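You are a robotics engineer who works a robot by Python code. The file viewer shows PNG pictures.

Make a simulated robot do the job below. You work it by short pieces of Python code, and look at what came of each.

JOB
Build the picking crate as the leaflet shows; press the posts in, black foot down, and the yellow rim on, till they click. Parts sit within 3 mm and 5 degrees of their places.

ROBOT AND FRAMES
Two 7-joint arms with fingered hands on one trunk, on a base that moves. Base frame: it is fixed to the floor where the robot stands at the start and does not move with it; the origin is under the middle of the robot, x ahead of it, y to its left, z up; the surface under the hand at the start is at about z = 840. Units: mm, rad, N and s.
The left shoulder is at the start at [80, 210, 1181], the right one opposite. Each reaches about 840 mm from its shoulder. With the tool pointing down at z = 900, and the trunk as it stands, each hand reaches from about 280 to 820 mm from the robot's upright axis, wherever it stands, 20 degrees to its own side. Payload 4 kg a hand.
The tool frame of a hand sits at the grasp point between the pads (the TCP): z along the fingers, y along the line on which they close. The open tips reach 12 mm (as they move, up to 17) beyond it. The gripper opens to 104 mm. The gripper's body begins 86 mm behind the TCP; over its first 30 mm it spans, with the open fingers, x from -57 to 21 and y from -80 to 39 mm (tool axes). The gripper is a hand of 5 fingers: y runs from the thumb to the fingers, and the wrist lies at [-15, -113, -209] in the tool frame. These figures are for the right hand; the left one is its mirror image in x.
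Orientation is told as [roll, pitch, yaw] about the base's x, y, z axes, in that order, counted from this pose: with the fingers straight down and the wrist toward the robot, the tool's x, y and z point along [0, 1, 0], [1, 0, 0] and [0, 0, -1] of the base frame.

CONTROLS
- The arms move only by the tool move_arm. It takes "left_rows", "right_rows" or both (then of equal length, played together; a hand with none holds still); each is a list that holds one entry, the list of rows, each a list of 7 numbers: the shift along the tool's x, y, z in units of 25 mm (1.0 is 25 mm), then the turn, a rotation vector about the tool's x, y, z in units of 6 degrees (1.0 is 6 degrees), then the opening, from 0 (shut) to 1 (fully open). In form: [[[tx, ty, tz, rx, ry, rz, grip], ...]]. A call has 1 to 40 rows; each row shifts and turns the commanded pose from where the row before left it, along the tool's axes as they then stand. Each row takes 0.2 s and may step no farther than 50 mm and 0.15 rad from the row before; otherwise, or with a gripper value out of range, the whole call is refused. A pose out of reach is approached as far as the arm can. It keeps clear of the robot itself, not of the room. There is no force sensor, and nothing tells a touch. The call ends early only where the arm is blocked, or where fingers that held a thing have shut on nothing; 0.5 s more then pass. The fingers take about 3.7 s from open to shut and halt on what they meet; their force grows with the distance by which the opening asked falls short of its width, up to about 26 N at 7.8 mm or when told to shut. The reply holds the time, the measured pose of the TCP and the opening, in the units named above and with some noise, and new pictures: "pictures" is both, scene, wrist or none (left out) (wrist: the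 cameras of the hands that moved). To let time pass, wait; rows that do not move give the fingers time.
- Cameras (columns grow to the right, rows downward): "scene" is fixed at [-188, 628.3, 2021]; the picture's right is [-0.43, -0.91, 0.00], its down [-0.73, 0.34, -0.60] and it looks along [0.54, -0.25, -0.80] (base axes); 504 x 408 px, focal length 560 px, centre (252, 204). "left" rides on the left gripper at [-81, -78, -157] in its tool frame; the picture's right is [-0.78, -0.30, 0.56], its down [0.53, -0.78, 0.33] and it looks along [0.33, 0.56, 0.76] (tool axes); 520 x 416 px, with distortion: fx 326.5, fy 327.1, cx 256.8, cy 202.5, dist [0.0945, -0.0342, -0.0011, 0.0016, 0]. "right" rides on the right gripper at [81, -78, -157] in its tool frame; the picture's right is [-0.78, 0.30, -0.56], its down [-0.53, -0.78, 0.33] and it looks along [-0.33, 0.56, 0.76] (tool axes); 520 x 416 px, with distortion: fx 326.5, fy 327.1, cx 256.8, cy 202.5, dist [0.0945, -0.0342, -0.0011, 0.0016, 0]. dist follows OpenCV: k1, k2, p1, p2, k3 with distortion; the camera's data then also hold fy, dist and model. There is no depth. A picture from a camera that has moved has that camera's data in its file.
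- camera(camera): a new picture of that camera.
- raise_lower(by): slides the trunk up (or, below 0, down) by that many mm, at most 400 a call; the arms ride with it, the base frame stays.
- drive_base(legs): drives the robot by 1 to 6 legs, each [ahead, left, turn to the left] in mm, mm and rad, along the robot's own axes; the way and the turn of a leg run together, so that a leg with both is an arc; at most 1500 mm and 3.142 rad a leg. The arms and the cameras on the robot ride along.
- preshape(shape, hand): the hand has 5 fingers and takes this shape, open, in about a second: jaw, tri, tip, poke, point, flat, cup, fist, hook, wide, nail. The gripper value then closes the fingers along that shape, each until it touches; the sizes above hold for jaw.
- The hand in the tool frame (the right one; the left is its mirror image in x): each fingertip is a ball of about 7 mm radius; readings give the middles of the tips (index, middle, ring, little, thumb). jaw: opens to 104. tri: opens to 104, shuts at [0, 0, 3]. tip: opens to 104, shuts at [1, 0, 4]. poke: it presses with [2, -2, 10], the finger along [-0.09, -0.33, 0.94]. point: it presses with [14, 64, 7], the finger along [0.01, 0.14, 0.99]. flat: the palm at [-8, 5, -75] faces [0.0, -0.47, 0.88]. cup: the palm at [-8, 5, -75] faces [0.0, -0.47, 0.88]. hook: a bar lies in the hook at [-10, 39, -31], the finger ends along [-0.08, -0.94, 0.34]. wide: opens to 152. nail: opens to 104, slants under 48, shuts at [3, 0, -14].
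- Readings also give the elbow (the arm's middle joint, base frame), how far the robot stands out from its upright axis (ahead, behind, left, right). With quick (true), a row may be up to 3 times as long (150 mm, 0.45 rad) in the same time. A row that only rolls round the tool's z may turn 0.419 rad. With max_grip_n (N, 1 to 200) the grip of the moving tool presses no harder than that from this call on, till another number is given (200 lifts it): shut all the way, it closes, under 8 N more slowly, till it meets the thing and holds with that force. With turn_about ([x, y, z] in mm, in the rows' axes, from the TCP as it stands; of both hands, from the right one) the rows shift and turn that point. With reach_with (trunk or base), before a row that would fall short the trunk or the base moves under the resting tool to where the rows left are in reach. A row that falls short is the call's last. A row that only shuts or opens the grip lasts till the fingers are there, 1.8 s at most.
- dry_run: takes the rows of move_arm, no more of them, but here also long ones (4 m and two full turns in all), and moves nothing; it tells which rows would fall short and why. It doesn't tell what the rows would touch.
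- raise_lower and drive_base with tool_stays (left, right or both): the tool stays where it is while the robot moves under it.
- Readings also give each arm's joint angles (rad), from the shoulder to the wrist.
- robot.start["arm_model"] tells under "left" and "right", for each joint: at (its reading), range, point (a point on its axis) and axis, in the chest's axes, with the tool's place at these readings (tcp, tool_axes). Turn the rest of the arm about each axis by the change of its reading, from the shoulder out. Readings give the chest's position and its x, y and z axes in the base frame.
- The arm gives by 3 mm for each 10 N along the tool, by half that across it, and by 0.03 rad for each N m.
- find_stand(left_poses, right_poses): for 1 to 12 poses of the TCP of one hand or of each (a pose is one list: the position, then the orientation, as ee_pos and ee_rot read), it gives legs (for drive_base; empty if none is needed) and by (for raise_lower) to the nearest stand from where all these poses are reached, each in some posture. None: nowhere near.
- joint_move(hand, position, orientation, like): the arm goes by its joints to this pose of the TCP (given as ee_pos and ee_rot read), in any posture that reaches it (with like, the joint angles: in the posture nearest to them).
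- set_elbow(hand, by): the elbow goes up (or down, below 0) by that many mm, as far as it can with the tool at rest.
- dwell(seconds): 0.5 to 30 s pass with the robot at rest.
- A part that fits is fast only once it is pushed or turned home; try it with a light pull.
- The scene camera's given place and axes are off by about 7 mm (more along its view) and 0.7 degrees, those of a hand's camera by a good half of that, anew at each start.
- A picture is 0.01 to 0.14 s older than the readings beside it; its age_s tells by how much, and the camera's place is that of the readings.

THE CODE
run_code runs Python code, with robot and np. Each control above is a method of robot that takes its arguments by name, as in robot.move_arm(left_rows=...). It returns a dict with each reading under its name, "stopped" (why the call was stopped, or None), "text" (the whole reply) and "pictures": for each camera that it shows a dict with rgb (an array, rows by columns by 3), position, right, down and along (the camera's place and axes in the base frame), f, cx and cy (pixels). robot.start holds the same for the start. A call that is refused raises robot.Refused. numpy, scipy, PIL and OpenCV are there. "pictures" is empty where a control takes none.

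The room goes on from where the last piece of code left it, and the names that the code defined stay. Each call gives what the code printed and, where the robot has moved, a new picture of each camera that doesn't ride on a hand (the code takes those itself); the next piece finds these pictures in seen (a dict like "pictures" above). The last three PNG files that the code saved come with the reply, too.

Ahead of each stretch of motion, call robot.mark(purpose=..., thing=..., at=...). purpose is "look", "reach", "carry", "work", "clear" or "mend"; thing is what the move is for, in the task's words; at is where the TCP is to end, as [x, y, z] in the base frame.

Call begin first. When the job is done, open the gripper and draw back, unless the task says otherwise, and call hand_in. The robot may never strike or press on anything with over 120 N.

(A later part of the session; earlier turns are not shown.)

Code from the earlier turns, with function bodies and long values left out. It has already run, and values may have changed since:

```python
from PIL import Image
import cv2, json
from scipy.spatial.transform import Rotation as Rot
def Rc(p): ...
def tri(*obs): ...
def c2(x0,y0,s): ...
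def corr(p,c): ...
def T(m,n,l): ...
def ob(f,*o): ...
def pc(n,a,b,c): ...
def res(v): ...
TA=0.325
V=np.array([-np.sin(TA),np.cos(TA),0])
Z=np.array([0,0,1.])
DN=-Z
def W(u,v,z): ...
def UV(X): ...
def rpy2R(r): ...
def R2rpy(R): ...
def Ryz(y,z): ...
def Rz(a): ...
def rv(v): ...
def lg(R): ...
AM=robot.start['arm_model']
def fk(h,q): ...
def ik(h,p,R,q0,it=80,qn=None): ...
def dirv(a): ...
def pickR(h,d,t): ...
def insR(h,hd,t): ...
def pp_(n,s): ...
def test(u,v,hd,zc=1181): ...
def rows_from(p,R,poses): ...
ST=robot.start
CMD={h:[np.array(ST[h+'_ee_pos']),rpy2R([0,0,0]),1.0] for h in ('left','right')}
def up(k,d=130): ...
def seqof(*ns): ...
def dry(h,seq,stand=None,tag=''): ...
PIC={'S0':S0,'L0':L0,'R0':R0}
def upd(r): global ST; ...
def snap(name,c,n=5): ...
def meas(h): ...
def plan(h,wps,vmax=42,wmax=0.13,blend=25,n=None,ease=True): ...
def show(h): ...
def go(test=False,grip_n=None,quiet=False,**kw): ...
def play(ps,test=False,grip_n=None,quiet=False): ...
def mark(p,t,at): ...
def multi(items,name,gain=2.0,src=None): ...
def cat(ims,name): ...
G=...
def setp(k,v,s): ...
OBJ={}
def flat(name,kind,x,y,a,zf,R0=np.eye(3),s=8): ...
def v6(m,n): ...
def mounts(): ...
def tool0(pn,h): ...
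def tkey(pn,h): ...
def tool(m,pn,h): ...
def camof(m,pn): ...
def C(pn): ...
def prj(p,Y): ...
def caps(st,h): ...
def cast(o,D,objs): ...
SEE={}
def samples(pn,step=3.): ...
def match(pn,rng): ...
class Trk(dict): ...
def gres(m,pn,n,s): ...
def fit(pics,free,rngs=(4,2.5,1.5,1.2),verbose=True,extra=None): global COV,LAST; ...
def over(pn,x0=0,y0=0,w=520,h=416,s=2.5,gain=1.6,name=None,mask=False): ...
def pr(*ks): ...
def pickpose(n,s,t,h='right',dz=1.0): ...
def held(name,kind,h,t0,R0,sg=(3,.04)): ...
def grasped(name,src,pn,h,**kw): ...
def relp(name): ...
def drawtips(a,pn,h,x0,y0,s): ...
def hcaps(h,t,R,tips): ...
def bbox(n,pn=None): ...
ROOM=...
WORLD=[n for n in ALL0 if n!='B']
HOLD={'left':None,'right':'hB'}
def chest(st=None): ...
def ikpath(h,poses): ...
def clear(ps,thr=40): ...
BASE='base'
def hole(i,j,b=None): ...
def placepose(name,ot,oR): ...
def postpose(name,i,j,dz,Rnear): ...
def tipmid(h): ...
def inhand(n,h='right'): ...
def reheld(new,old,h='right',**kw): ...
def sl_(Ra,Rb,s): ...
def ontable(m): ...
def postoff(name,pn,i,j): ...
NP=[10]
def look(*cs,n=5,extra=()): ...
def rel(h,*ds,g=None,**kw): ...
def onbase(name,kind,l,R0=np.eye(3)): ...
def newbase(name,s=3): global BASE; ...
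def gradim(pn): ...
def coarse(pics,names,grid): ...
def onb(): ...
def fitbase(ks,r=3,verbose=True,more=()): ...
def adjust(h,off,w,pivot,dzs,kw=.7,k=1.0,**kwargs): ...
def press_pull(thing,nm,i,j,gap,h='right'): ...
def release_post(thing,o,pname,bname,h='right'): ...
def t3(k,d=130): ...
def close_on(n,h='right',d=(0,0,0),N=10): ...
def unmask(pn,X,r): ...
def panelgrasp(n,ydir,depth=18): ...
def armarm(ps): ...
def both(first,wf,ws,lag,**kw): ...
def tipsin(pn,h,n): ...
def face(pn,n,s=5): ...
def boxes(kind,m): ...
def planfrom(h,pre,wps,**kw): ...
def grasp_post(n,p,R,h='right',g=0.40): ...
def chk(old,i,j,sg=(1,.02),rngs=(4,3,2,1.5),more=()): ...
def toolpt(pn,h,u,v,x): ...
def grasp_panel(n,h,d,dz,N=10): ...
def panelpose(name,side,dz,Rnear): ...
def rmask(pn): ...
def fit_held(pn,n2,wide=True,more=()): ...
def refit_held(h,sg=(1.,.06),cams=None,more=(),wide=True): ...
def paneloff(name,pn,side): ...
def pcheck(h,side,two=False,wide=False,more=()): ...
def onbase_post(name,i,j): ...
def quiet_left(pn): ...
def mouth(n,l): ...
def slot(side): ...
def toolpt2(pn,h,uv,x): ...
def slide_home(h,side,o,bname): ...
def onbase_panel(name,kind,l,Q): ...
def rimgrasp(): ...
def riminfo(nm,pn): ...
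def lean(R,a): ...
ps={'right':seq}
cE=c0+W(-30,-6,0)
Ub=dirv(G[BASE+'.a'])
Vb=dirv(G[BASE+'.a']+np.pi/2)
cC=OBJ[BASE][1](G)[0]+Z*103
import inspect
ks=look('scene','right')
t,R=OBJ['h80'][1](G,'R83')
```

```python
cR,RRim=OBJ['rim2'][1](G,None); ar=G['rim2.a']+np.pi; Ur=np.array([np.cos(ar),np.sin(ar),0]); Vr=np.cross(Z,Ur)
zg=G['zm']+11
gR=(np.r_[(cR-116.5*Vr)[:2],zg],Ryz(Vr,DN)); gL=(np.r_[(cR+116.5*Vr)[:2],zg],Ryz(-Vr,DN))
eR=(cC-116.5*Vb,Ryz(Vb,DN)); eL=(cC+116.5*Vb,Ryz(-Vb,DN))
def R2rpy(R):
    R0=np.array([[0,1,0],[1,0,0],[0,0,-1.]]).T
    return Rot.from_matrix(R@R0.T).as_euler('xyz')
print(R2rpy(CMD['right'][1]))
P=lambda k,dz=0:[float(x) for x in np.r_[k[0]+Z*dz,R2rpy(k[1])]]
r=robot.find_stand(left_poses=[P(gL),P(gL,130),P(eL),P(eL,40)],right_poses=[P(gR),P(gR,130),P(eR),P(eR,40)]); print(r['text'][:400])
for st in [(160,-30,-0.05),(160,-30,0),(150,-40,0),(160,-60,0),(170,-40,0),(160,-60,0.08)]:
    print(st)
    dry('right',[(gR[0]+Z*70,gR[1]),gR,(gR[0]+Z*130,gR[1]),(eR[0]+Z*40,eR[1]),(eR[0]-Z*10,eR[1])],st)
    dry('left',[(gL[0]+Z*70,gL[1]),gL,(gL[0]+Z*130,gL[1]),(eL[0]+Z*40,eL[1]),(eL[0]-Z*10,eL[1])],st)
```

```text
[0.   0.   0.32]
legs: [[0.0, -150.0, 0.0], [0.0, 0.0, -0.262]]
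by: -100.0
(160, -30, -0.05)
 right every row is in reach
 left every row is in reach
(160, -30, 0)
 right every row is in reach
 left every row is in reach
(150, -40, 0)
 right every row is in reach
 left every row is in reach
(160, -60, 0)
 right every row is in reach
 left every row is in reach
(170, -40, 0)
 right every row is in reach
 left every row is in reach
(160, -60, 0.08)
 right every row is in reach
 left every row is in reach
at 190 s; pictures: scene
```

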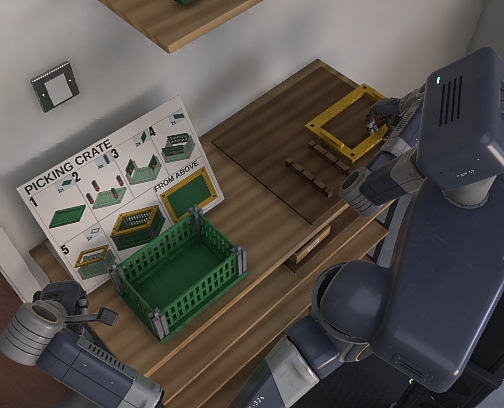

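```python
print(np.array(AM['left']['range']).T, np.array(AM['right']['range']).T)
def withstand(st):
    a=TA+st[2]; return {'chest position':list(W(st[0],st[1],ST['chest position'][2])),'chest axes':Rz(a).T.tolist(),'robot x, y, heading':[*W(st[0],st[1],0)[:2],a]}
ST0=dict(ST); CMD0={h:list(CMD[h]) for h in CMD}; H0=dict(HOLD)
try:
  HOLD['right']=None
  for st in [(160,-30,-0.05),(160,-30,0),(165,-20,0),(165,-40,0.05)]:
    x,y,a=ST0['robot x, y, heading']; Q=Rz(TA+st[2]-a); c0=np.array([x,y,0]); c1=W(st[0],st[1],0)
    ST={**ST0,**withstand(st)}
    for h in CMD: CMD[h]=[Q@(CMD0[h][0]+Z*(60 if h=='right' else 0)-c0)+c1,Q@CMD0[h][1],.43]
    print(st,[UV(CMD[h][0]).round() for h in CMD])
    for h,g,e in (('right',gR,eR),('left',gL,eL)):
        s1=plan(h,[(g[0]+Z*70,g[1]),g]); s2=planfrom(h,s1,[(g[0]+Z*140,g[1]),(e[0]+Z*40,e[1]),e]); A=ikpath(h,s2)
        qq=np.array([k[0] for k in A]); print(' ',h,'pick',qq[len(s1)-1].round(2),'end',qq[-1].round(2),'\n    min',qq.min(0).round(2),'max',qq.max(0).round(2),'elbow',UV(A[len(s1)-1][2]).round(),UV(A[-1][2]).round())
finally:
  ST=ST0; CMD.update(CMD0); HOLD.update(H0)
```

```text
[[-1.87 -1.15 -2.57  0.03 -2.86 -2.01 -3.  ]
 [ 1.87  2.16  2.57  2.57  2.86  2.01  3.  ]] [[-1.87 -1.15 -2.57  0.03 -2.86 -2.01 -3.  ]
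 [ 1.87  2.16  2.57  2.57  2.86  2.01  3.  ]]
(160, -30, -0.05) [array([ 684.,  373., 1060.]), array([ 475., -544.,  921.])]
  right pick [ 0.47  1.06  0.55  0.53  0.01 -1.97 -2.26] end [-0.62  1.06 -0.44  0.87  0.78 -1.34 -0.63] 
    min [-0.62  0.71 -0.44  0.53 -0.05 -2.02 -2.26] max [ 0.47  1.2   1.2   1.82  0.97 -1.34 -0.6 ] elbow [ 452. -362. 1064.] [ 445. -114. 1065.]
  left pick [-0.16  1.09 -1.21  0.83  1.41 -0.98 -0.74] end [ 1.2   1.29 -1.1   0.73  1.63 -1.95 -1.95] 
    min [-0.16  1.09 -1.23  0.73  1.35 -1.99 -1.95] max [ 1.23  1.32 -0.97  1.59  1.71 -0.98 -0.45] elbow [ 508.  138. 1082.] [ 345.  443. 1134.]
(160, -30, 0) [array([ 663.,  398., 1060.]), array([ 501., -528.,  921.])]
  right pick [ 0.52  1.03  0.57  0.59 -0.01 -2.01 -2.28] end [-0.6   1.02 -0.36  0.93  0.7  -1.38 -0.62] 
    min [-0.6   0.71 -0.36  0.59 -0.05 -2.02 -2.28] max [ 0.52  1.19  1.2   1.82  0.89 -1.38 -0.59] elbow [ 460. -355. 1058.] [ 444. -108. 1053.]
  left pick [-0.25  1.11 -1.2   0.76  1.44 -0.98 -0.79] end [ 1.12  1.3  -1.1   0.7   1.63 -1.94 -1.95] 
    min [-0.25  1.11 -1.23  0.7   1.35 -1.97 -1.95] max [ 1.19  1.33 -0.97  1.61  1.71 -0.98 -0.45] elbow [ 499.  132. 1087.] [ 344.  444. 1137.]
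(165, -20, 0) [array([ 668.,  408., 1060.]), array([ 506., -518.,  921.])]
  right pick [ 0.54  1.05  0.57  0.57 -0.03 -2.   -2.31] end [-1.25  1.5   1.68  1.   -0.92 -1.32 -1.44] 
    min [-1.27  0.71  0.57  0.57 -1.06 -2.02 -2.36] max [ 0.54  1.58  1.68  1.82  0.   -1.32 -1.27] elbow [ 464. -351. 1061.] [ 316.   59. 1207.]
  left pick [-0.28  1.12 -1.19  0.75  1.44 -0.97 -0.77] end [ 1.15  1.27 -1.1   0.78  1.64 -1.93 -1.9 ] 
    min [-0.28  1.12 -1.24  0.75  1.34 -1.97 -1.9 ] max [ 1.19  1.31 -0.97  1.62  1.71 -0.97 -0.43] elbow [ 503.  134. 1088.] [ 340.  455. 1130.]
(165, -40, 0.05) [array([ 646.,  413., 1060.]), array([ 530., -520.,  921.])]
  right pick [ 0.54  0.97  0.57  0.72  0.01 -2.02 -2.29] end [-0.47  1.04 -0.6   0.98  0.86 -1.32 -0.51] 
    min [-0.47  0.71 -0.6   0.72 -0.05 -2.02 -2.29] max [ 0.54  1.15  1.2   1.82  1.1  -1.32 -0.48] elbow [ 468. -350. 1042.] [ 476. -132. 1060.]
  left pick [-0.29  1.11 -1.2   0.75  1.45 -0.98 -0.81] end [ 1.04  1.32 -1.11  0.63  1.63 -1.94 -1.99] 
    min [-0.29  1.11 -1.24  0.63  1.36 -1.97 -1.99] max [ 1.19  1.35 -0.97  1.63  1.71 -0.98 -0.45] elbow [ 494.  129. 1088.] [ 348.  436. 1143.]
at 190 s; pictures: none, as the robot has not moved
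```

```python
print([(n,UV(t).round(),lo,hi) for n,t,R,lo,hi in ROOM]); print(list(PIC)[-16:]); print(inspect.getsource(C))
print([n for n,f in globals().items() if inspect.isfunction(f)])
Rk=[k for k in PIC if k[0]=='R'][-6:]
im=[cv2.putText(np.clip(PIC[k]['rgb']*1.3,0,255).astype(np.uint8).copy(),k,(5,20),0,.7,(255,0,0),2) for k in Rk]
Image.fromarray(np.vstack([np.hstack(im[:3]),np.hstack(im[3:])])).save('a.png')
Image.fromarray(cv2.resize(robot.start['pictures']['scene']['rgb'].astype(np.uint8),None,fx=2,fy=2)).save('b.png')
```

```text
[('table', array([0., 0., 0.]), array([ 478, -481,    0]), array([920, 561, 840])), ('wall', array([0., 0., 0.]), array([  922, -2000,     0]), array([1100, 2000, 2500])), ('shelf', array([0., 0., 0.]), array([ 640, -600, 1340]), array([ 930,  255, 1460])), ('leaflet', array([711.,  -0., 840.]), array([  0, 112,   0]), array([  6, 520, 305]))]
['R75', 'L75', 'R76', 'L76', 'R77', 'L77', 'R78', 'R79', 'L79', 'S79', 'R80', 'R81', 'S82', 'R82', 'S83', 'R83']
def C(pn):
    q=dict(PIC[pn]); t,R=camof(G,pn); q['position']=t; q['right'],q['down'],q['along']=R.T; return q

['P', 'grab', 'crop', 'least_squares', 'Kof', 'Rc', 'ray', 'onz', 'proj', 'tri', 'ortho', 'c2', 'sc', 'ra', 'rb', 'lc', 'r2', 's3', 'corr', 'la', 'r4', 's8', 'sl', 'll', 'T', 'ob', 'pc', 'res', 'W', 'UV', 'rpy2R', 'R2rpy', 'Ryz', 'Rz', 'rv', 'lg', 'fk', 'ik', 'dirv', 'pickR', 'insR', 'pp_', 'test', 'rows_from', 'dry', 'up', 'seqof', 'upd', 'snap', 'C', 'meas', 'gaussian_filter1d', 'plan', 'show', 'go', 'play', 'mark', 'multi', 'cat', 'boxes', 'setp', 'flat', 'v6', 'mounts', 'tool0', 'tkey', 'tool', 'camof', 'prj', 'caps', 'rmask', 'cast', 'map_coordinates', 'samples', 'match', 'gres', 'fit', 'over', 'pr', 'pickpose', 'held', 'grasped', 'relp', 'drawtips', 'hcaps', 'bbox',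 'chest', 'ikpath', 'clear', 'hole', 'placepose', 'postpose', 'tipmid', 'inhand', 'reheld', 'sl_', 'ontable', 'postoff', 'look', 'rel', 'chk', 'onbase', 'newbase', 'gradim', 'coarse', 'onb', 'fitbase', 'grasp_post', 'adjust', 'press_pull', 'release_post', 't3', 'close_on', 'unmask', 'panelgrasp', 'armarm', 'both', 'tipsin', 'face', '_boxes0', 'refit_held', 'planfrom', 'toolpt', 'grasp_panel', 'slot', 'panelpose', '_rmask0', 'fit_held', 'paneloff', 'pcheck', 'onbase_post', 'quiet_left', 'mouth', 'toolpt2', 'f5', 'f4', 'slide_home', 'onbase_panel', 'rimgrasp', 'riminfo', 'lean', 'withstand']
at 190 s; pictures: a.png, b.png
```

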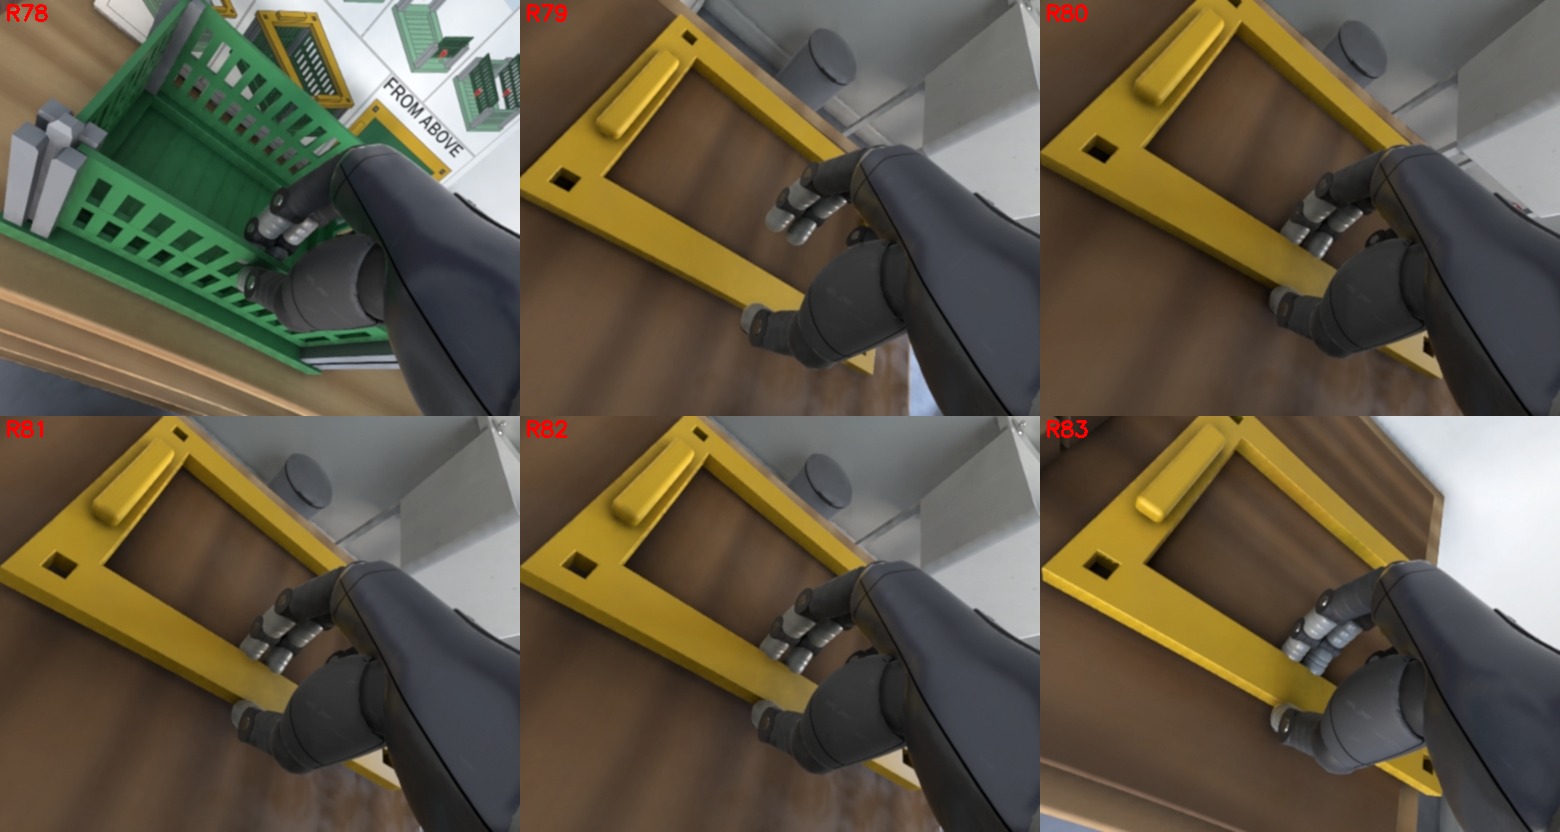

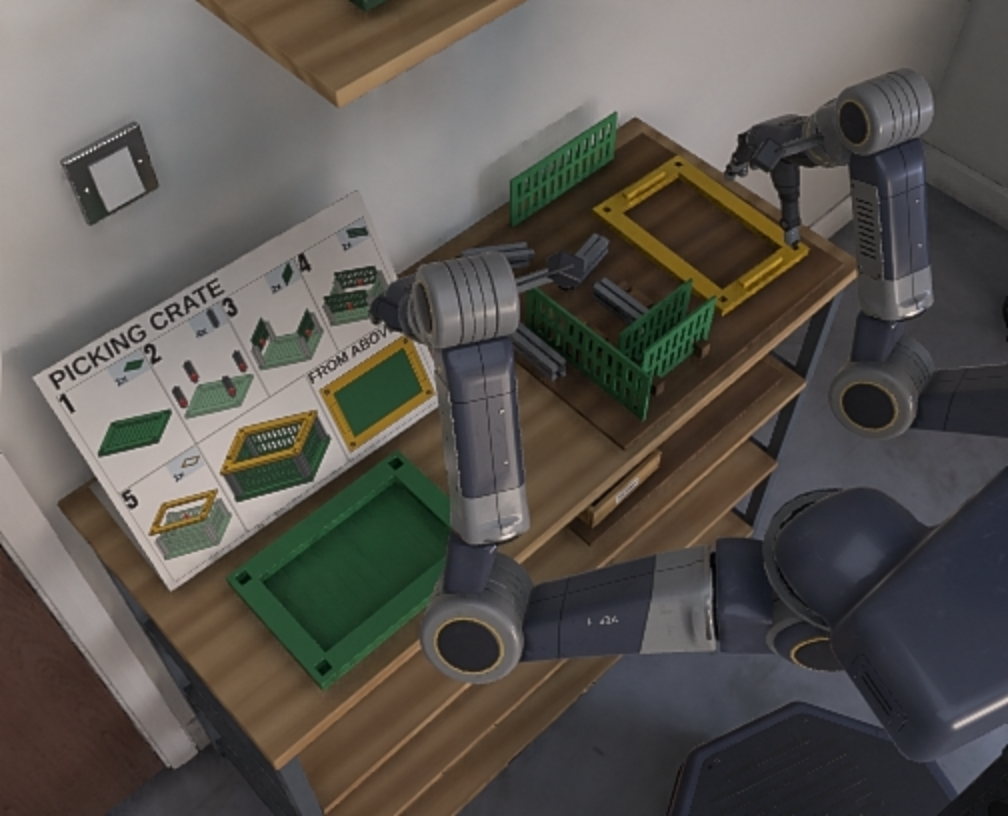

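```python
HOLD['right']=None
if 'rim2' not in WORLD: WORLD.append('rim2')
p,R,g=CMD['right']
pre=[(p,R,.43)]
seq=planfrom('right',pre,[(p+Z*40,R),(W(590,-380,935),Rz(.35)@R)],blend=15)
ps={'right':seq}; clear(ps,30)
mark('clear','yellow rim',seq[-1][0]); play(ps)
def leg_to(st):
    x,y,a=ST['robot x, y, heading']; d=Rz(a).T@(W(st[0],st[1],0)-np.array([x,y,0])); th=TA+st[2]-a
    M=np.array([[np.sin(th),-(1-np.cos(th))],[1-np.cos(th),np.sin(th)]])/th; al=np.linalg.solve(M,d[:2]); return [float(al[0]),float(al[1]),float(th)]
lg_=leg_to((160,-28,-0.03)); print(lg_)
mark('reach','yellow rim',gR[0])
r=upd(robot.drive_base(legs=[lg_],tool_stays='right')); print(r['text'])
for h in CMD: CMD[h][:2]=meas(h); show(h)
x,y,a=ST['robot x, y, heading']; print(UV(np.array([x,y,0])),a-TA)
```

```text
right clearance {'table': (9.7, 'thumb', 0.3), 'mat': (0.7, 'thumb', 0.3), 'rim2': (-5.7, 'thumb', 1.0)} 
  end q [ 0.46  0.84  1.03  1.57 -0.06 -2.02 -1.51] elbow [ 473. -159. 1018.]
right t 192.9 stop None UV [ 587.2 -381.   932.9] err [-2.8 -1.  -2.1] rot mrad [-3. -0. -2.] gap 45.7 elbow [ 502. -148. 1050.] chest z 1226.3 
  q [0.41, 0.96, 1.227, 1.564, -0.257, -2.002, -1.682] 
  tips [[8.2, 29.2, 3.4], [-9.3, 28.4, 3.7], [-24.7, -6.8, -54.9], [-36.1, -7.6, -62.0], [-0.1, -30.9, 2.9]]
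[7.175055050426255, -105.57398769370612, -0.21499999999999997]
time_s: 195.7
left_ee_pos: [515.2, 580.4, 1061.1]
left_ee_rot: [0.001, 0.0, -0.485]
left_finger_gap: 18.4
left_shape: tri
left_fingertips: [[-8.8, 17.3, 3.3], [8.3, 16.7, 4.0], [24.7, -6.6, -55.2], [36.2, -7.6, -61.8], [-0.7, -17.8, 4.0]]
left_joint angles: [1.21, 1.299, -0.96, 1.232, 1.58, -1.606, -0.84]
left_elbow: [174.7, 537.3, 1131.4]
right_ee_pos: [677.9, -171.3, 932.6]
right_ee_rot: [0.002, 0.004, 0.667]
right_finger_gap: 45.7
right_shape: tri
right_fingertips: [[8.2, 29.2, 3.4], [-9.3, 28.4, 3.7], [-24.7, -6.8, -54.9], [-36.1, -7.6, -62.0], [-0.1, -30.9, 2.9]]
right_joint angles: [-0.304, 0.85, 1.335, 1.861, -0.204, -1.939, -1.447]
right_elbow: [466.7, -10.7, 1021.3]
trunk travel left (down, up): [-601.0, 239.0]
robot x, y, heading: [156.0, 26.5, 0.302]
stands out: [564.0, 270.0, 568.0, 448.0]
chest position: [160.2, 27.1, 1226.4]
chest axes: [[0.9555, 0.2949, -0.0023], [-0.2949, 0.9555, -0.0016], [0.0017, 0.0022, 1.0]]
left t 195.7 stop None UV [ 673.6  385.5 1061.1] err [0. 0. 0.] rot mrad [0. 0. 0.] gap 18.4 elbow [ 337.  453. 1131.] chest z 1226.4 
  q [1.21, 1.299, -0.96, 1.232, 1.58, -1.606, -0.84] 
  tips [[-8.8, 17.3, 3.3], [8.3, 16.7, 4.0], [24.7, -6.6, -55.2], [36.2, -7.6, -61.8], [-0.7, -17.8, 4.0]]
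right t 195.7 stop None UV [ 587.7 -378.8  932.6] err [0. 0. 0.] rot mrad [0. 0. 0.] gap 45.7 elbow [ 439. -159. 1021.] chest z 1226.4 
  q [-0.304, 0.85, 1.335, 1.861, -0.204, -1.939, -1.447] 
  tips [[8.2, 29.2, 3.4], [-9.3, 28.4, 3.7], [-24.7, -6.8, -54.9], [-36.1, -7.6, -62.0], [-0.1, -30.9, 2.9]]
[156.3 -24.7   0. ] -0.02300000000000002
at 196 s; pictures: scene
```

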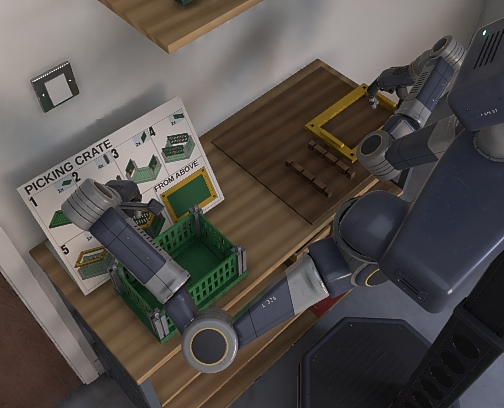

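```python
ks=look('scene','right','left'); fit(ks,['rim2','T'],rngs=(4,3,2,1.5,1.2)); riminfo('rim2',ks[1])
cR,RRim=OBJ['rim2'][1](G,None); ar=G['rim2.a']+np.pi; Ur=np.array([np.cos(ar),np.sin(ar),0]); Vr=np.cross(Z,Ur); print(ar-TA)
gR=(np.r_[(cR-116.5*Vr)[:2],zg],Ryz(Vr,DN)); gL=(np.r_[(cR+116.5*Vr)[:2],zg],Ryz(-Vr,DN))
wl=[(W(650,60,1020),sl_(CMD['left'][1],gL[1],.65),.35),(gL[0]+Z*75+V*10,gL[1],.41),(gL[0]+Z*32,gL[1],.41)]
wr=[(gR[0]+Z*60,gR[1],.43),(gR[0]+Z*32,gR[1],.43)]
ps=go(left=wl,right=wr,test=True); clear(ps,50); armarm(ps)
print(boxes('rim',G).round(1))
Image.fromarray(np.hstack([over(ks[2],s=1.5,gain=1.3),over(ks[1],s=1.5,gain=1.3)])).save('a.png')
```

```text
S84:K(55 0.09) S84:mat(61 0.08) S84:base9(32 0.15) S84:pFL(4 0.51) S84:pFR(52 0.20) S84:pNL(4 0.39) S84:pNR(69 0.11) S84:wR(138 0.29) S84:wF(64 0.14) S84:wN(73 0.26) S84:rim2(94 0.16) R84:K(69 0.12) R84:mat(41 0.17) R84:rim2(462 0.20) L84:mat(30 0.20) L84:base9(127 0.27) L84:pFL(114 0.29) L84:pFR(106 0.09) L84:wL(132 0.23) L84:wR(195 0.12) L84:wF(544 0.15)
rim centre [ 644.96 -350.8   860.81] normal [   0.    0. 1000.]
-0.004920957432697215
18 rows: every row is in reach
left clearance {'K': (24.9, 'thumb', 18.0), 'rim2': (11.6, 'fing1', 18.0), 'mat': (31.0, 'thumb', 18.0), 'table': (40.0, 'thumb', 18.0)} 
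  end q [-0.21  1.16 -1.2   0.81  1.44 -1.02 -0.73] elbow [ 507.  137. 1102.]
right clearance {'rim2': (19.7, 'fing1', 18.0), 'mat': (32.3, 'fing1', 18.0), 'table': (41.3, 'fing1', 18.0)} 
  end q [ 0.36  1.27  1.36  0.58 -0.85 -1.96 -2.47] elbow [ 501. -327. 1135.]
arm-arm (np.float64(120.0), 17, 'cam', 'elbow')
[[ -89.7 -129.7  -11.8  -80.4  129.7    0.     4. ]
 [ -69.7 -129.7  -11.8  -63.3  129.7    0.     4. ]
 [ -80.4 -109.6  -11.8  -69.7  109.6    0.     4. ]
 [ -63.3 -129.7  -11.8   63.3 -103.3    0.     4. ]
 [ -80.4 -129.7  -11.8  -69.7 -120.3    0.     4. ]
 [ -80.4  120.3  -11.8  -69.7  129.7    0.     4. ]
 [ -39.9 -120.8    0.    39.9 -109.2   11.1    4. ]
 [  80.4 -129.7  -11.8   89.7  129.7    0.     4. ]
 [  63.3 -129.7  -11.8   69.7  129.7    0.     4. ]
 [  69.7 -109.6  -11.8   80.4  109.6    0.     4. ]
 [ -63.3  103.3  -11.8   63.3  129.7    0.     4. ]
 [  69.7 -129.7  -11.8   80.4 -120.3    0.     4. ]
 [  69.7  120.3  -11.8   80.4  129.7    0.     4. ]
 [ -39.9  109.2    0.    39.9  120.8   11.1    4. ]]
at 196 s; pictures: scene, a.png
```

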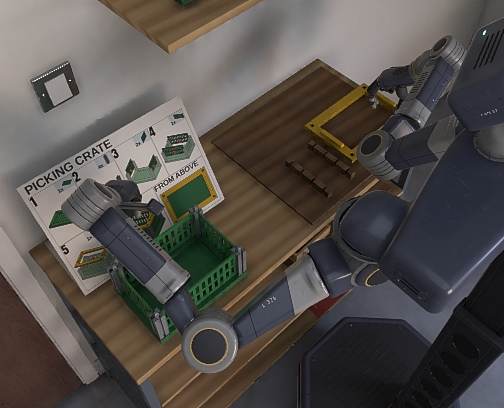

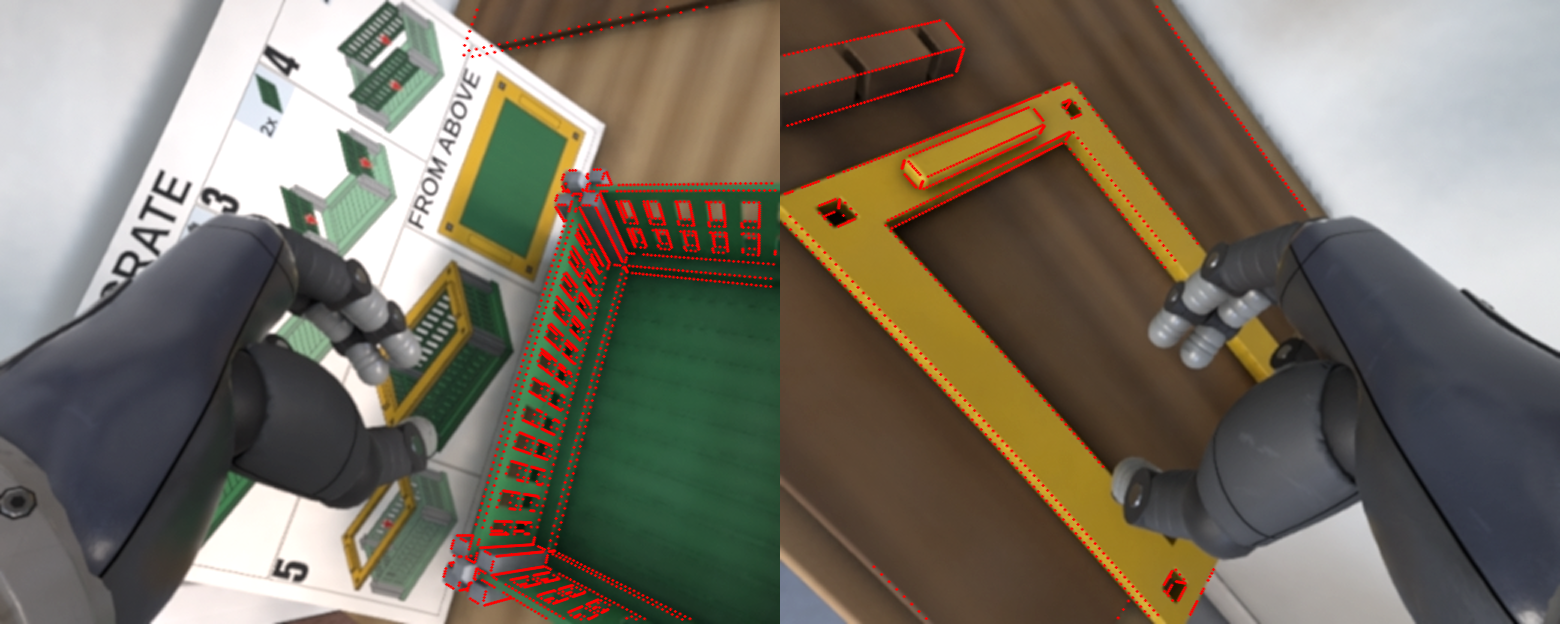

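```python
zg=G['zm']+G['rt']+11
gR=(np.r_[(cR-115*Vr)[:2],zg],Ryz(Vr,DN)); gL=(np.r_[(cR+115*Vr)[:2],zg],Ryz(-Vr,DN))
wl=[(W(650,60,1020),sl_(CMD['left'][1],gL[1],.65),.23),(gL[0]+Z*65+V*10,gL[1],.23),(gL[0]+Z*20,gL[1],.23)]
wr=[(gR[0]+Z*50,gR[1],.23),(gR[0]+Z*20,gR[1],.23)]
ps=go(left=wl,right=wr,test=True); clear(ps,30); armarm(ps)
mark('reach','yellow rim',gL[0]); play(ps)
ks=look('left','right',n=7); fit(ks,['rim2','T'],rngs=(4,3,2,1.5,1.2)); riminfo('rim2',ks[1])
for k,h in zip(ks,('left','right')): tipsin(k,h,'rim2')
Image.fromarray(np.hstack([over(ks[0],s=1.5,gain=1.3),over(ks[1],s=1.5,gain=1.3)])).save('a.png')
```

```text
18 rows: every row is in reach
left clearance {'rim2': (11.9, 'thumb', 18.0), 'K': (26.1, 'thumb', 18.0)} 
  end q [-0.22  1.16 -1.2   0.8   1.44 -1.02 -0.73] elbow [ 507.  136. 1102.]
right clearance {'rim2': (20.8, 'fing1', 18.0)} 
  end q [ 0.36  1.28  1.37  0.59 -0.86 -1.95 -2.47] elbow [ 502. -325. 1136.]
arm-arm (np.float64(117.0), 17, 'cam', 'elbow')
left t 200.5 stop None UV [ 645.1 -236.   889.9] err [-0.4 -0.2 -1.9] rot mrad [5. 3. 1.] gap 21.2 elbow [ 513.  139. 1097.] chest z 1226.9 
  q [-0.194, 1.141, -1.194, 0.866, 1.391, -1.028, -0.679] 
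  tips [[-9.0, 19.4, 4.4], [8.3, 18.5, 4.2], [24.7, -6.6, -55.2], [36.2, -7.6, -61.8], [0.0, -19.4, 4.1]]
right t 200.5 stop None UV [ 644.  -465.9  892.3] err [-0.4 -0.1  0.5] rot mrad [-3. -5. -6.] gap 27.1 elbow [ 513. -317. 1143.] chest z 1226.9 
  q [0.312, 1.292, 1.442, 0.67, -0.932, -1.963, -2.524] 
  tips [[8.9, 19.6, 4.0], [-9.3, 19.8, 4.4], [-24.7, -7.5, -55.9], [-37.4, -8.3, -61.5], [0.5, -20.8, 3.6]]
L85:K(126 0.13) L85:mat(44 0.07) L85:rim2(410 0.20) R85:K(30 0.19) R85:mat(59 0.10) R85:rim2(445 0.22)
rim centre [ 643.97 -350.86  860.81] normal [   0.    0. 1000.]
tips in rim2 [[8.2, -95.7, 24.3], [-9.1, -96.6, 24.4], [-0.8, -134.5, 24.7]] mid [  -0.66 -115.36   24.53]
tips in rim2 [[8.3, 95.7, 27.3], [-9.9, 95.6, 27.0], [0.2, 136.1, 27.8]] mid [ -0.32 115.87  27.48]
at 201 s; pictures: scene, a.png
```

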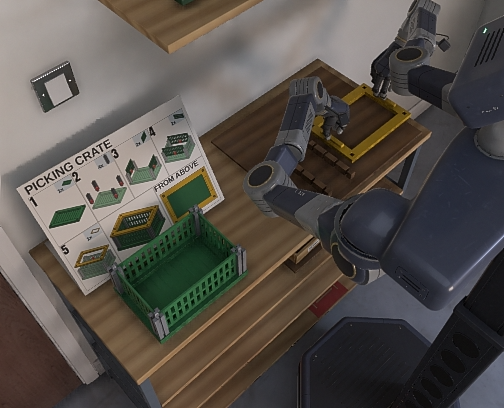

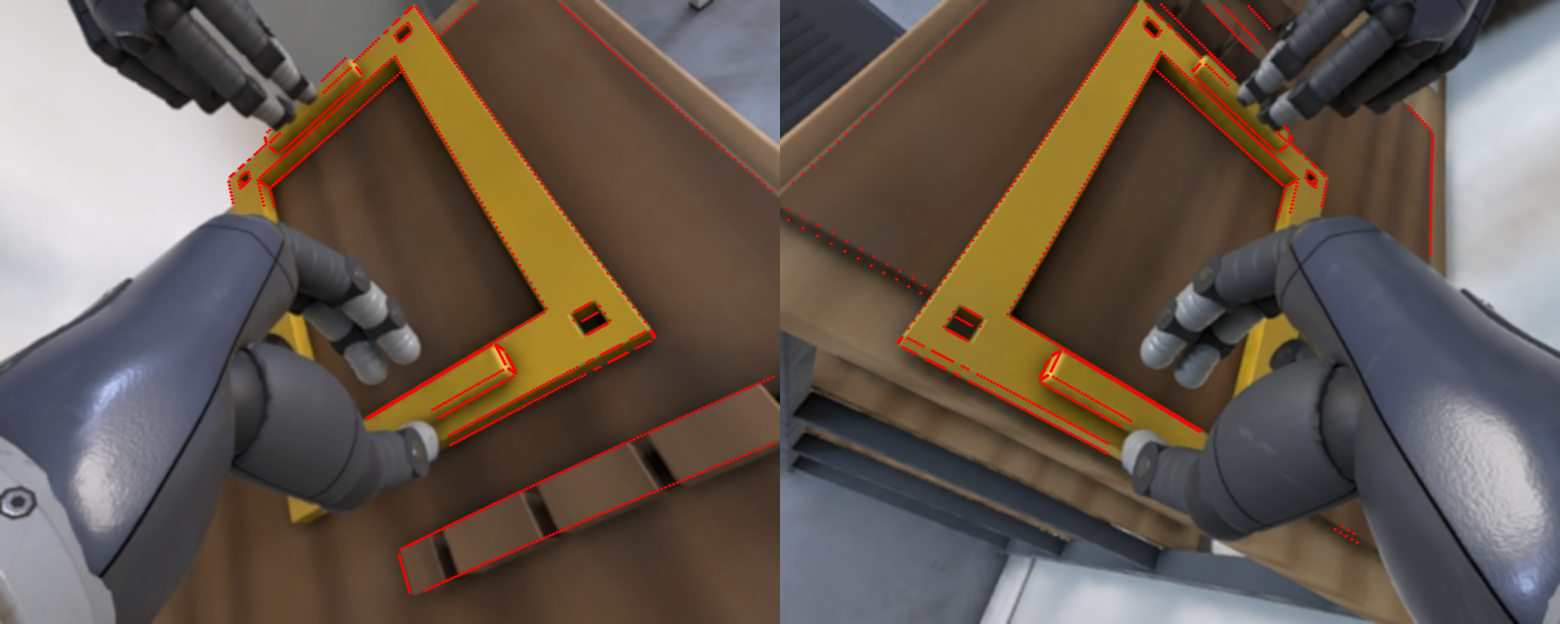

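```python
def rel2(dl,dr=None,g=None,**kw):
    dr=dl if dr is None else dr; ps={}
    for h,ds in(('left',dl),('right',dr)):
        p,R,g0=CMD[h]; out=[]
        for d in ds: p=p+W(*d); out.append((p,R,g0 if g is None else g))
        ps[h]=out
    return play(ps,**kw)
rel2([(0,0,-11),(-.5,-.2,-6.3)],[(0,.4,-13),(-.2,.2,-7.1)])
ks=look('left','right',n=7); fit(ks,['rim2','T'],rngs=(3,2,1.5,1.2)); riminfo('rim2',ks[1])
mid=[tipsin(k,h,'rim2') for k,h in zip(ks,('left','right'))]
Image.fromarray(np.hstack([over(ks[0],s=1.5,gain=1.3),over(ks[1],s=1.5,gain=1.3)])).save('a.png')
if all(6.2<m[2]<7.9 for m in mid):
    rel2([(0,0,0)]*2,g=0,grip_n=11)
    ks=look('left','right',n=7); fit(ks,['T'],rngs=(3,2,1.5,1.2))
    mid=[tipsin(k,h,'rim2') for k,h in zip(ks,('left','right'))]
    Image.fromarray(np.hstack([over(ks[0],s=1.5,gain=1.3),over(ks[1],s=1.5,gain=1.3)])).save('b.png')
```

```text
left t 201.4 stop None UV [ 644.6 -235.3  874.1] err [-0.4  0.7 -0.4] rot mrad [5. 3. 1.] gap 21.2 elbow [ 512.  141. 1092.] chest z 1225.1 
  q [-0.199, 1.127, -1.223, 0.843, 1.412, -0.991, -0.702] 
  tips [[-9.0, 19.4, 4.4], [8.3, 18.5, 4.2], [24.7, -6.6, -55.2], [36.2, -7.6, -61.8], [0.0, -19.4, 4.1]]
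right t 201.4 stop None UV [ 644.6 -465.   872.3] err [0.4 0.2 0.6] rot mrad [-1. -5. -6.] gap 27.1 elbow [ 507. -318. 1131.] chest z 1225.1 
  q [0.326, 1.26, 1.445, 0.634, -0.916, -1.925, -2.52] 
  tips [[8.9, 19.6, 4.0], [-9.3, 19.8, 4.4], [-24.7, -7.5, -55.9], [-37.4, -8.3, -61.5], [0.5, -20.8, 3.6]]
L86:K(147 0.20) L86:mat(40 0.08) L86:rim2(401 0.19) R86:K(9 0.26) R86:mat(53 0.12) R86:rim2(435 0.24)
rim centre [ 644.14 -350.97  860.81] normal [   0.    0. 1000.]
tips in rim2 [[9.1, -95.6, 7.9], [-8.2, -96.5, 8.1], [0.1, -134.4, 8.4]] mid [   0.24 -115.25    8.21]
tips in rim2 [[8.3, 94.4, 6.6], [-9.9, 94.3, 6.3], [0.1, 134.8, 7.2]] mid [ -0.34 114.58   6.81]
at 201 s; pictures: scene, a.png
```

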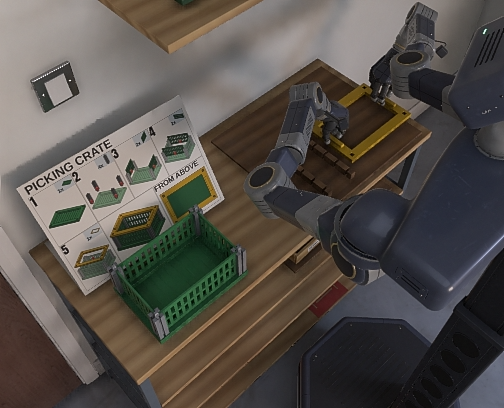

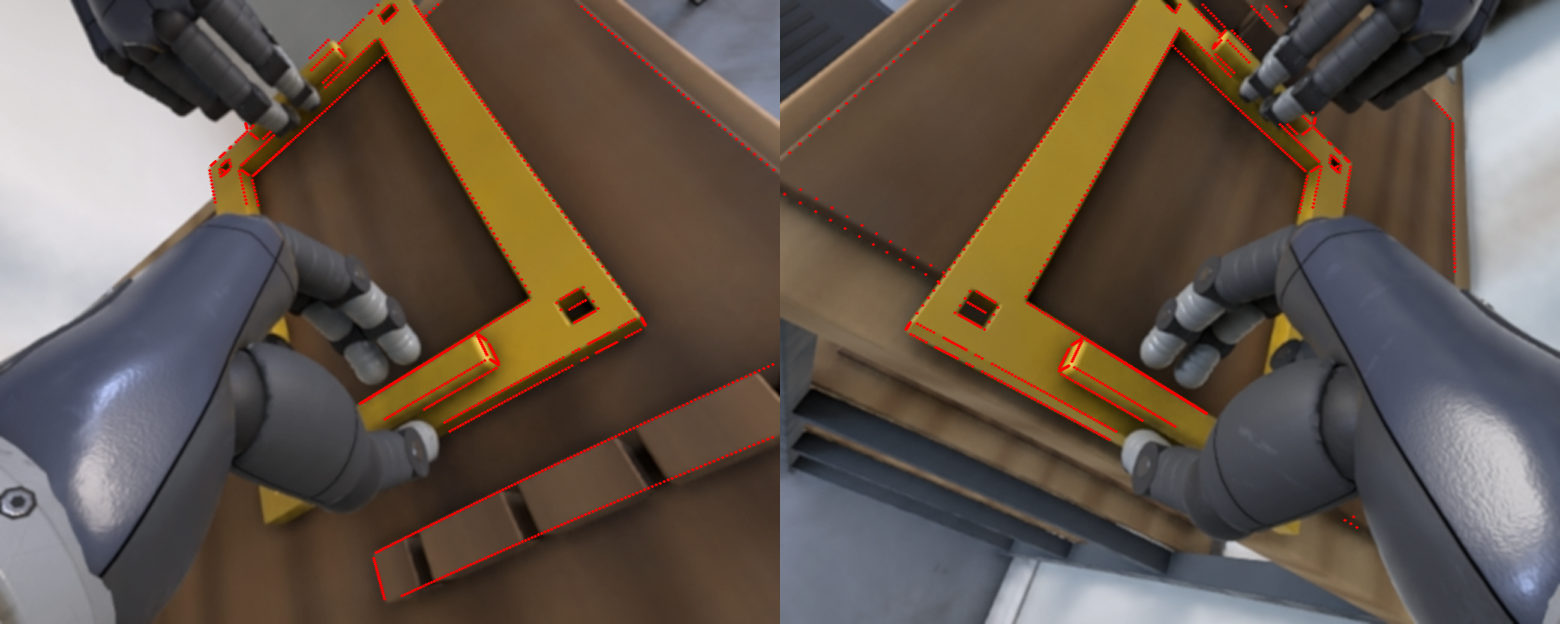

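```python
rel2([(0,0,-1.3),(0,0,0),(0,0,0)],[(0,0,0)]*3,g=0,grip_n=11)
ks=look('left','right',n=7); fit(ks,['T'],rngs=(3,2,1.5,1.2))
mid=[tipsin(k,h,'rim2') for k,h in zip(ks,('left','right'))]
Image.fromarray(np.hstack([over(ks[0],s=1.5,gain=1.3),over(ks[1],s=1.5,gain=1.3)])).save('b.png')
```

```text
left t 202.5 stop None UV [ 644.7 -237.1  872.8] err [-0.4 -1.1 -0.4] rot mrad [5. 3. 1.] gap 9.6 elbow [ 508.  142. 1090.] chest z 1225.5 
  q [-0.201, 1.126, -1.22, 0.836, 1.414, -0.99, -0.707] 
  tips [[-9.1, 12.3, 3.3], [8.6, 14.5, 4.4], [24.9, -7.2, -57.9], [35.8, -7.6, -62.8], [0.3, -12.4, 3.0]]
right t 202.5 stop None UV [ 644.5 -464.7  872.8] err [0.3 0.5 1.1] rot mrad [-3. -5. -6.] gap 14.1 elbow [ 507. -318. 1131.] chest z 1225.5 
  q [0.326, 1.26, 1.445, 0.634, -0.916, -1.923, -2.519] 
  tips [[9.9, 11.6, 4.0], [-8.6, 13.0, 2.6], [-24.7, -7.5, -55.9], [-37.4, -8.3, -61.5], [0.1, -14.5, 3.0]]
L87:K(149 0.18) L87:mat(40 0.07) L87:rim2(349 0.24) R87:K(13 0.45) R87:mat(50 0.15) R87:rim2(394 0.22)
tips in rim2 [[9.1, -102.8, 8.3], [-8.6, -100.6, 7.1], [-0.2, -127.5, 8.7]] mid [   0.03 -114.6     8.17]
tips in rim2 [[9.5, 102.3, 7.1], [-9.0, 101.0, 8.6], [-0.1, 128.5, 8.2]] mid [  0.04 115.09   8.05]
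at 202 s; pictures: scene, b.png
```

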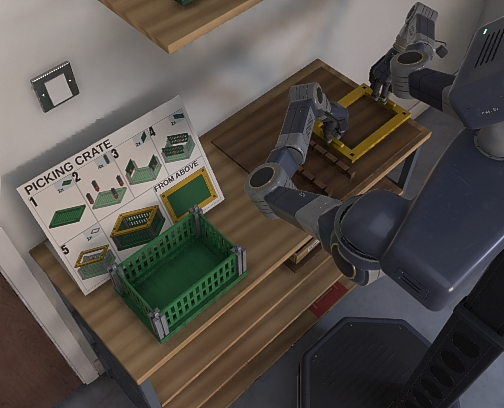

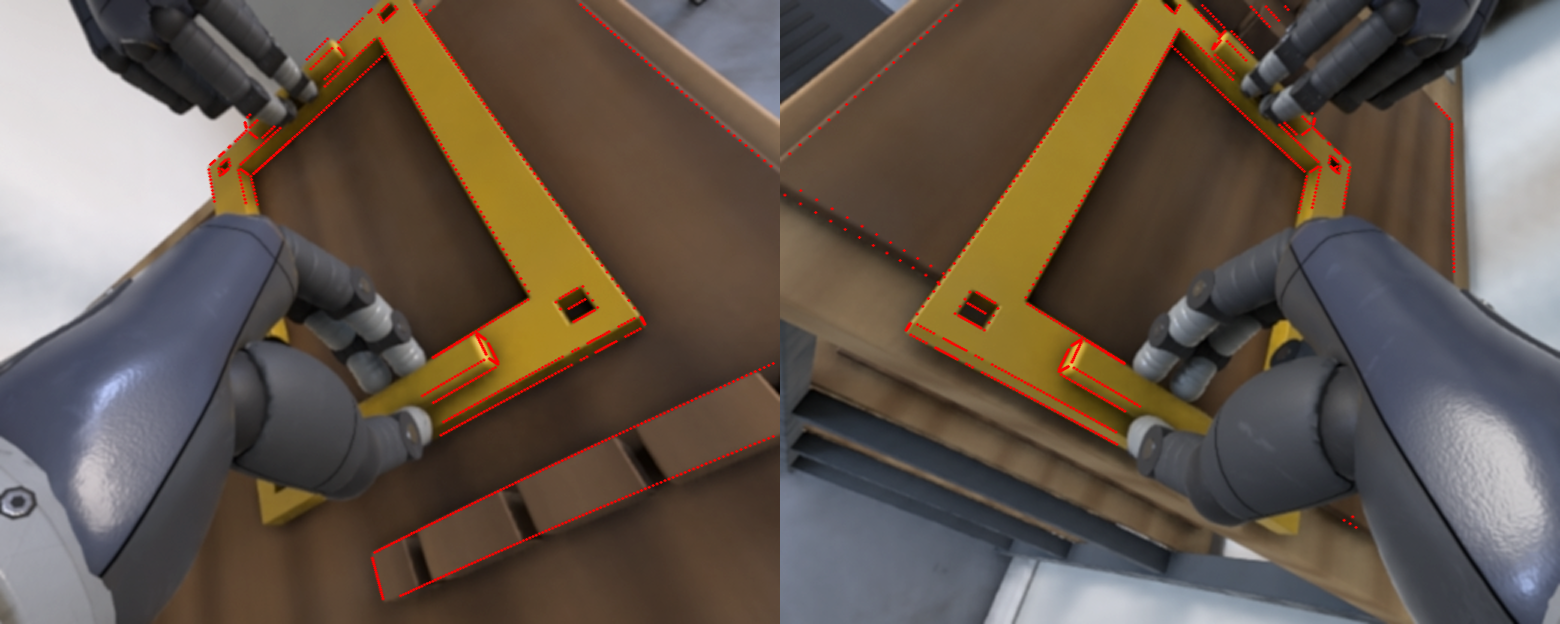

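```python
def free6(name,kind,t0,R0,sg=(4,.04)):
    for i in range(6): setp(f'{name}.{i}',0,sg[0] if i<3 else sg[1])
    t0=np.array(t0,float);R0=np.array(R0)
    OBJ[name]=(kind,lambda m,pn=None:(t0+v6(m,name)[:3],rv(v6(m,name)[3:])@R0))
RIM='rim2'; MIDC=(CMD['left'][0]+CMD['right'][0])/2
def rimlook(more=(),cams=('left','right'),dz=None,pic='a.png',verbose=True):
    global RIM,MIDC,ks
    t,R=OBJ[RIM][1](G,None); m=(CMD['left'][0]+CMD['right'][0])/2; nm='rim%d'%(NP[0]+1); d=m-MIDC
    if dz is not None: d[2]=dz
    free6(nm,'rim',t+d,R); WORLD[WORLD.index(RIM)]=nm; RIM=nm; MIDC=m
    ks=look(*cams,n=7); fit(ks,[nm,'T',*more],rngs=(5,4,3,2,1.5,1.2),verbose=verbose); riminfo(nm,ks[0])
    t,R=OBJ[nm][1](G,None); print('yaw vs crate mrad',1000*((np.arctan2(R[1,0],R[0,0])-G[BASE+'.a']+np.pi/2)%np.pi-np.pi/2))
    for k,h in zip(ks,('left','right')): tipsin(k,h,nm)
    Image.fromarray(np.hstack([over(ks[0],s=1.5,gain=1.3),over(ks[1],s=1.5,gain=1.3)])).save(pic)
mark('carry','yellow rim',cC+115*Vb+Z*11)
rel2([(0,0,4),(0,0,6),(0,0,5)])
rimlook()
```

```text
left t 203.6 stop None UV [ 644.8 -235.2  886.6] err [-0.2  0.8 -1.6] rot mrad [7. 1. 3.] gap 11.5 elbow [ 514.  143. 1096.] chest z 1226.3 
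  q [-0.187, 1.145, -1.216, 0.873, 1.405, -1.016, -0.674] 
  tips [[-8.4, 12.5, 4.0], [8.6, 14.5, 4.4], [24.8, -6.3, -65.1], [36.4, -6.2, -70.6], [0.3, -12.4, 3.0]]
right t 203.6 stop None UV [ 645.3 -464.1  886.6] err [ 1.1  1.1 -0.1] rot mrad [-1. -5. -6.] gap 13.0 elbow [ 509. -315. 1135.] chest z 1226.3 
  q [0.311, 1.279, 1.433, 0.67, -0.918, -1.96, -2.522] 
  tips [[9.2, 11.2, 5.0], [-9.8, 12.1, 3.6], [-23.3, -5.3, -63.2], [-35.5, -7.3, -68.8], [-0.7, -13.2, 2.3]]
L88:K(140 0.15) L88:mat(65 0.10) L88:rim88(380 0.18) R88:K(16 0.47) R88:mat(71 0.09) R88:rim88(399 0.17)
rim centre [ 644.3  -350.06  875.89] normal [  4.79   0.52 999.99]
yaw vs crate mrad 3.9740070467115807
tips in rim88 [[8.8, -102.6, 6.9], [-8.2, -100.6, 6.6], [0.2, -127.5, 8.1]] mid [   0.25 -114.54    7.45]
tips in rim88 [[8.8, 103.0, 5.4], [-10.2, 102.2, 7.0], [-0.9, 127.5, 8.2]] mid [ -0.82 115.04   7.19]
at 204 s; pictures: scene, a.png
```

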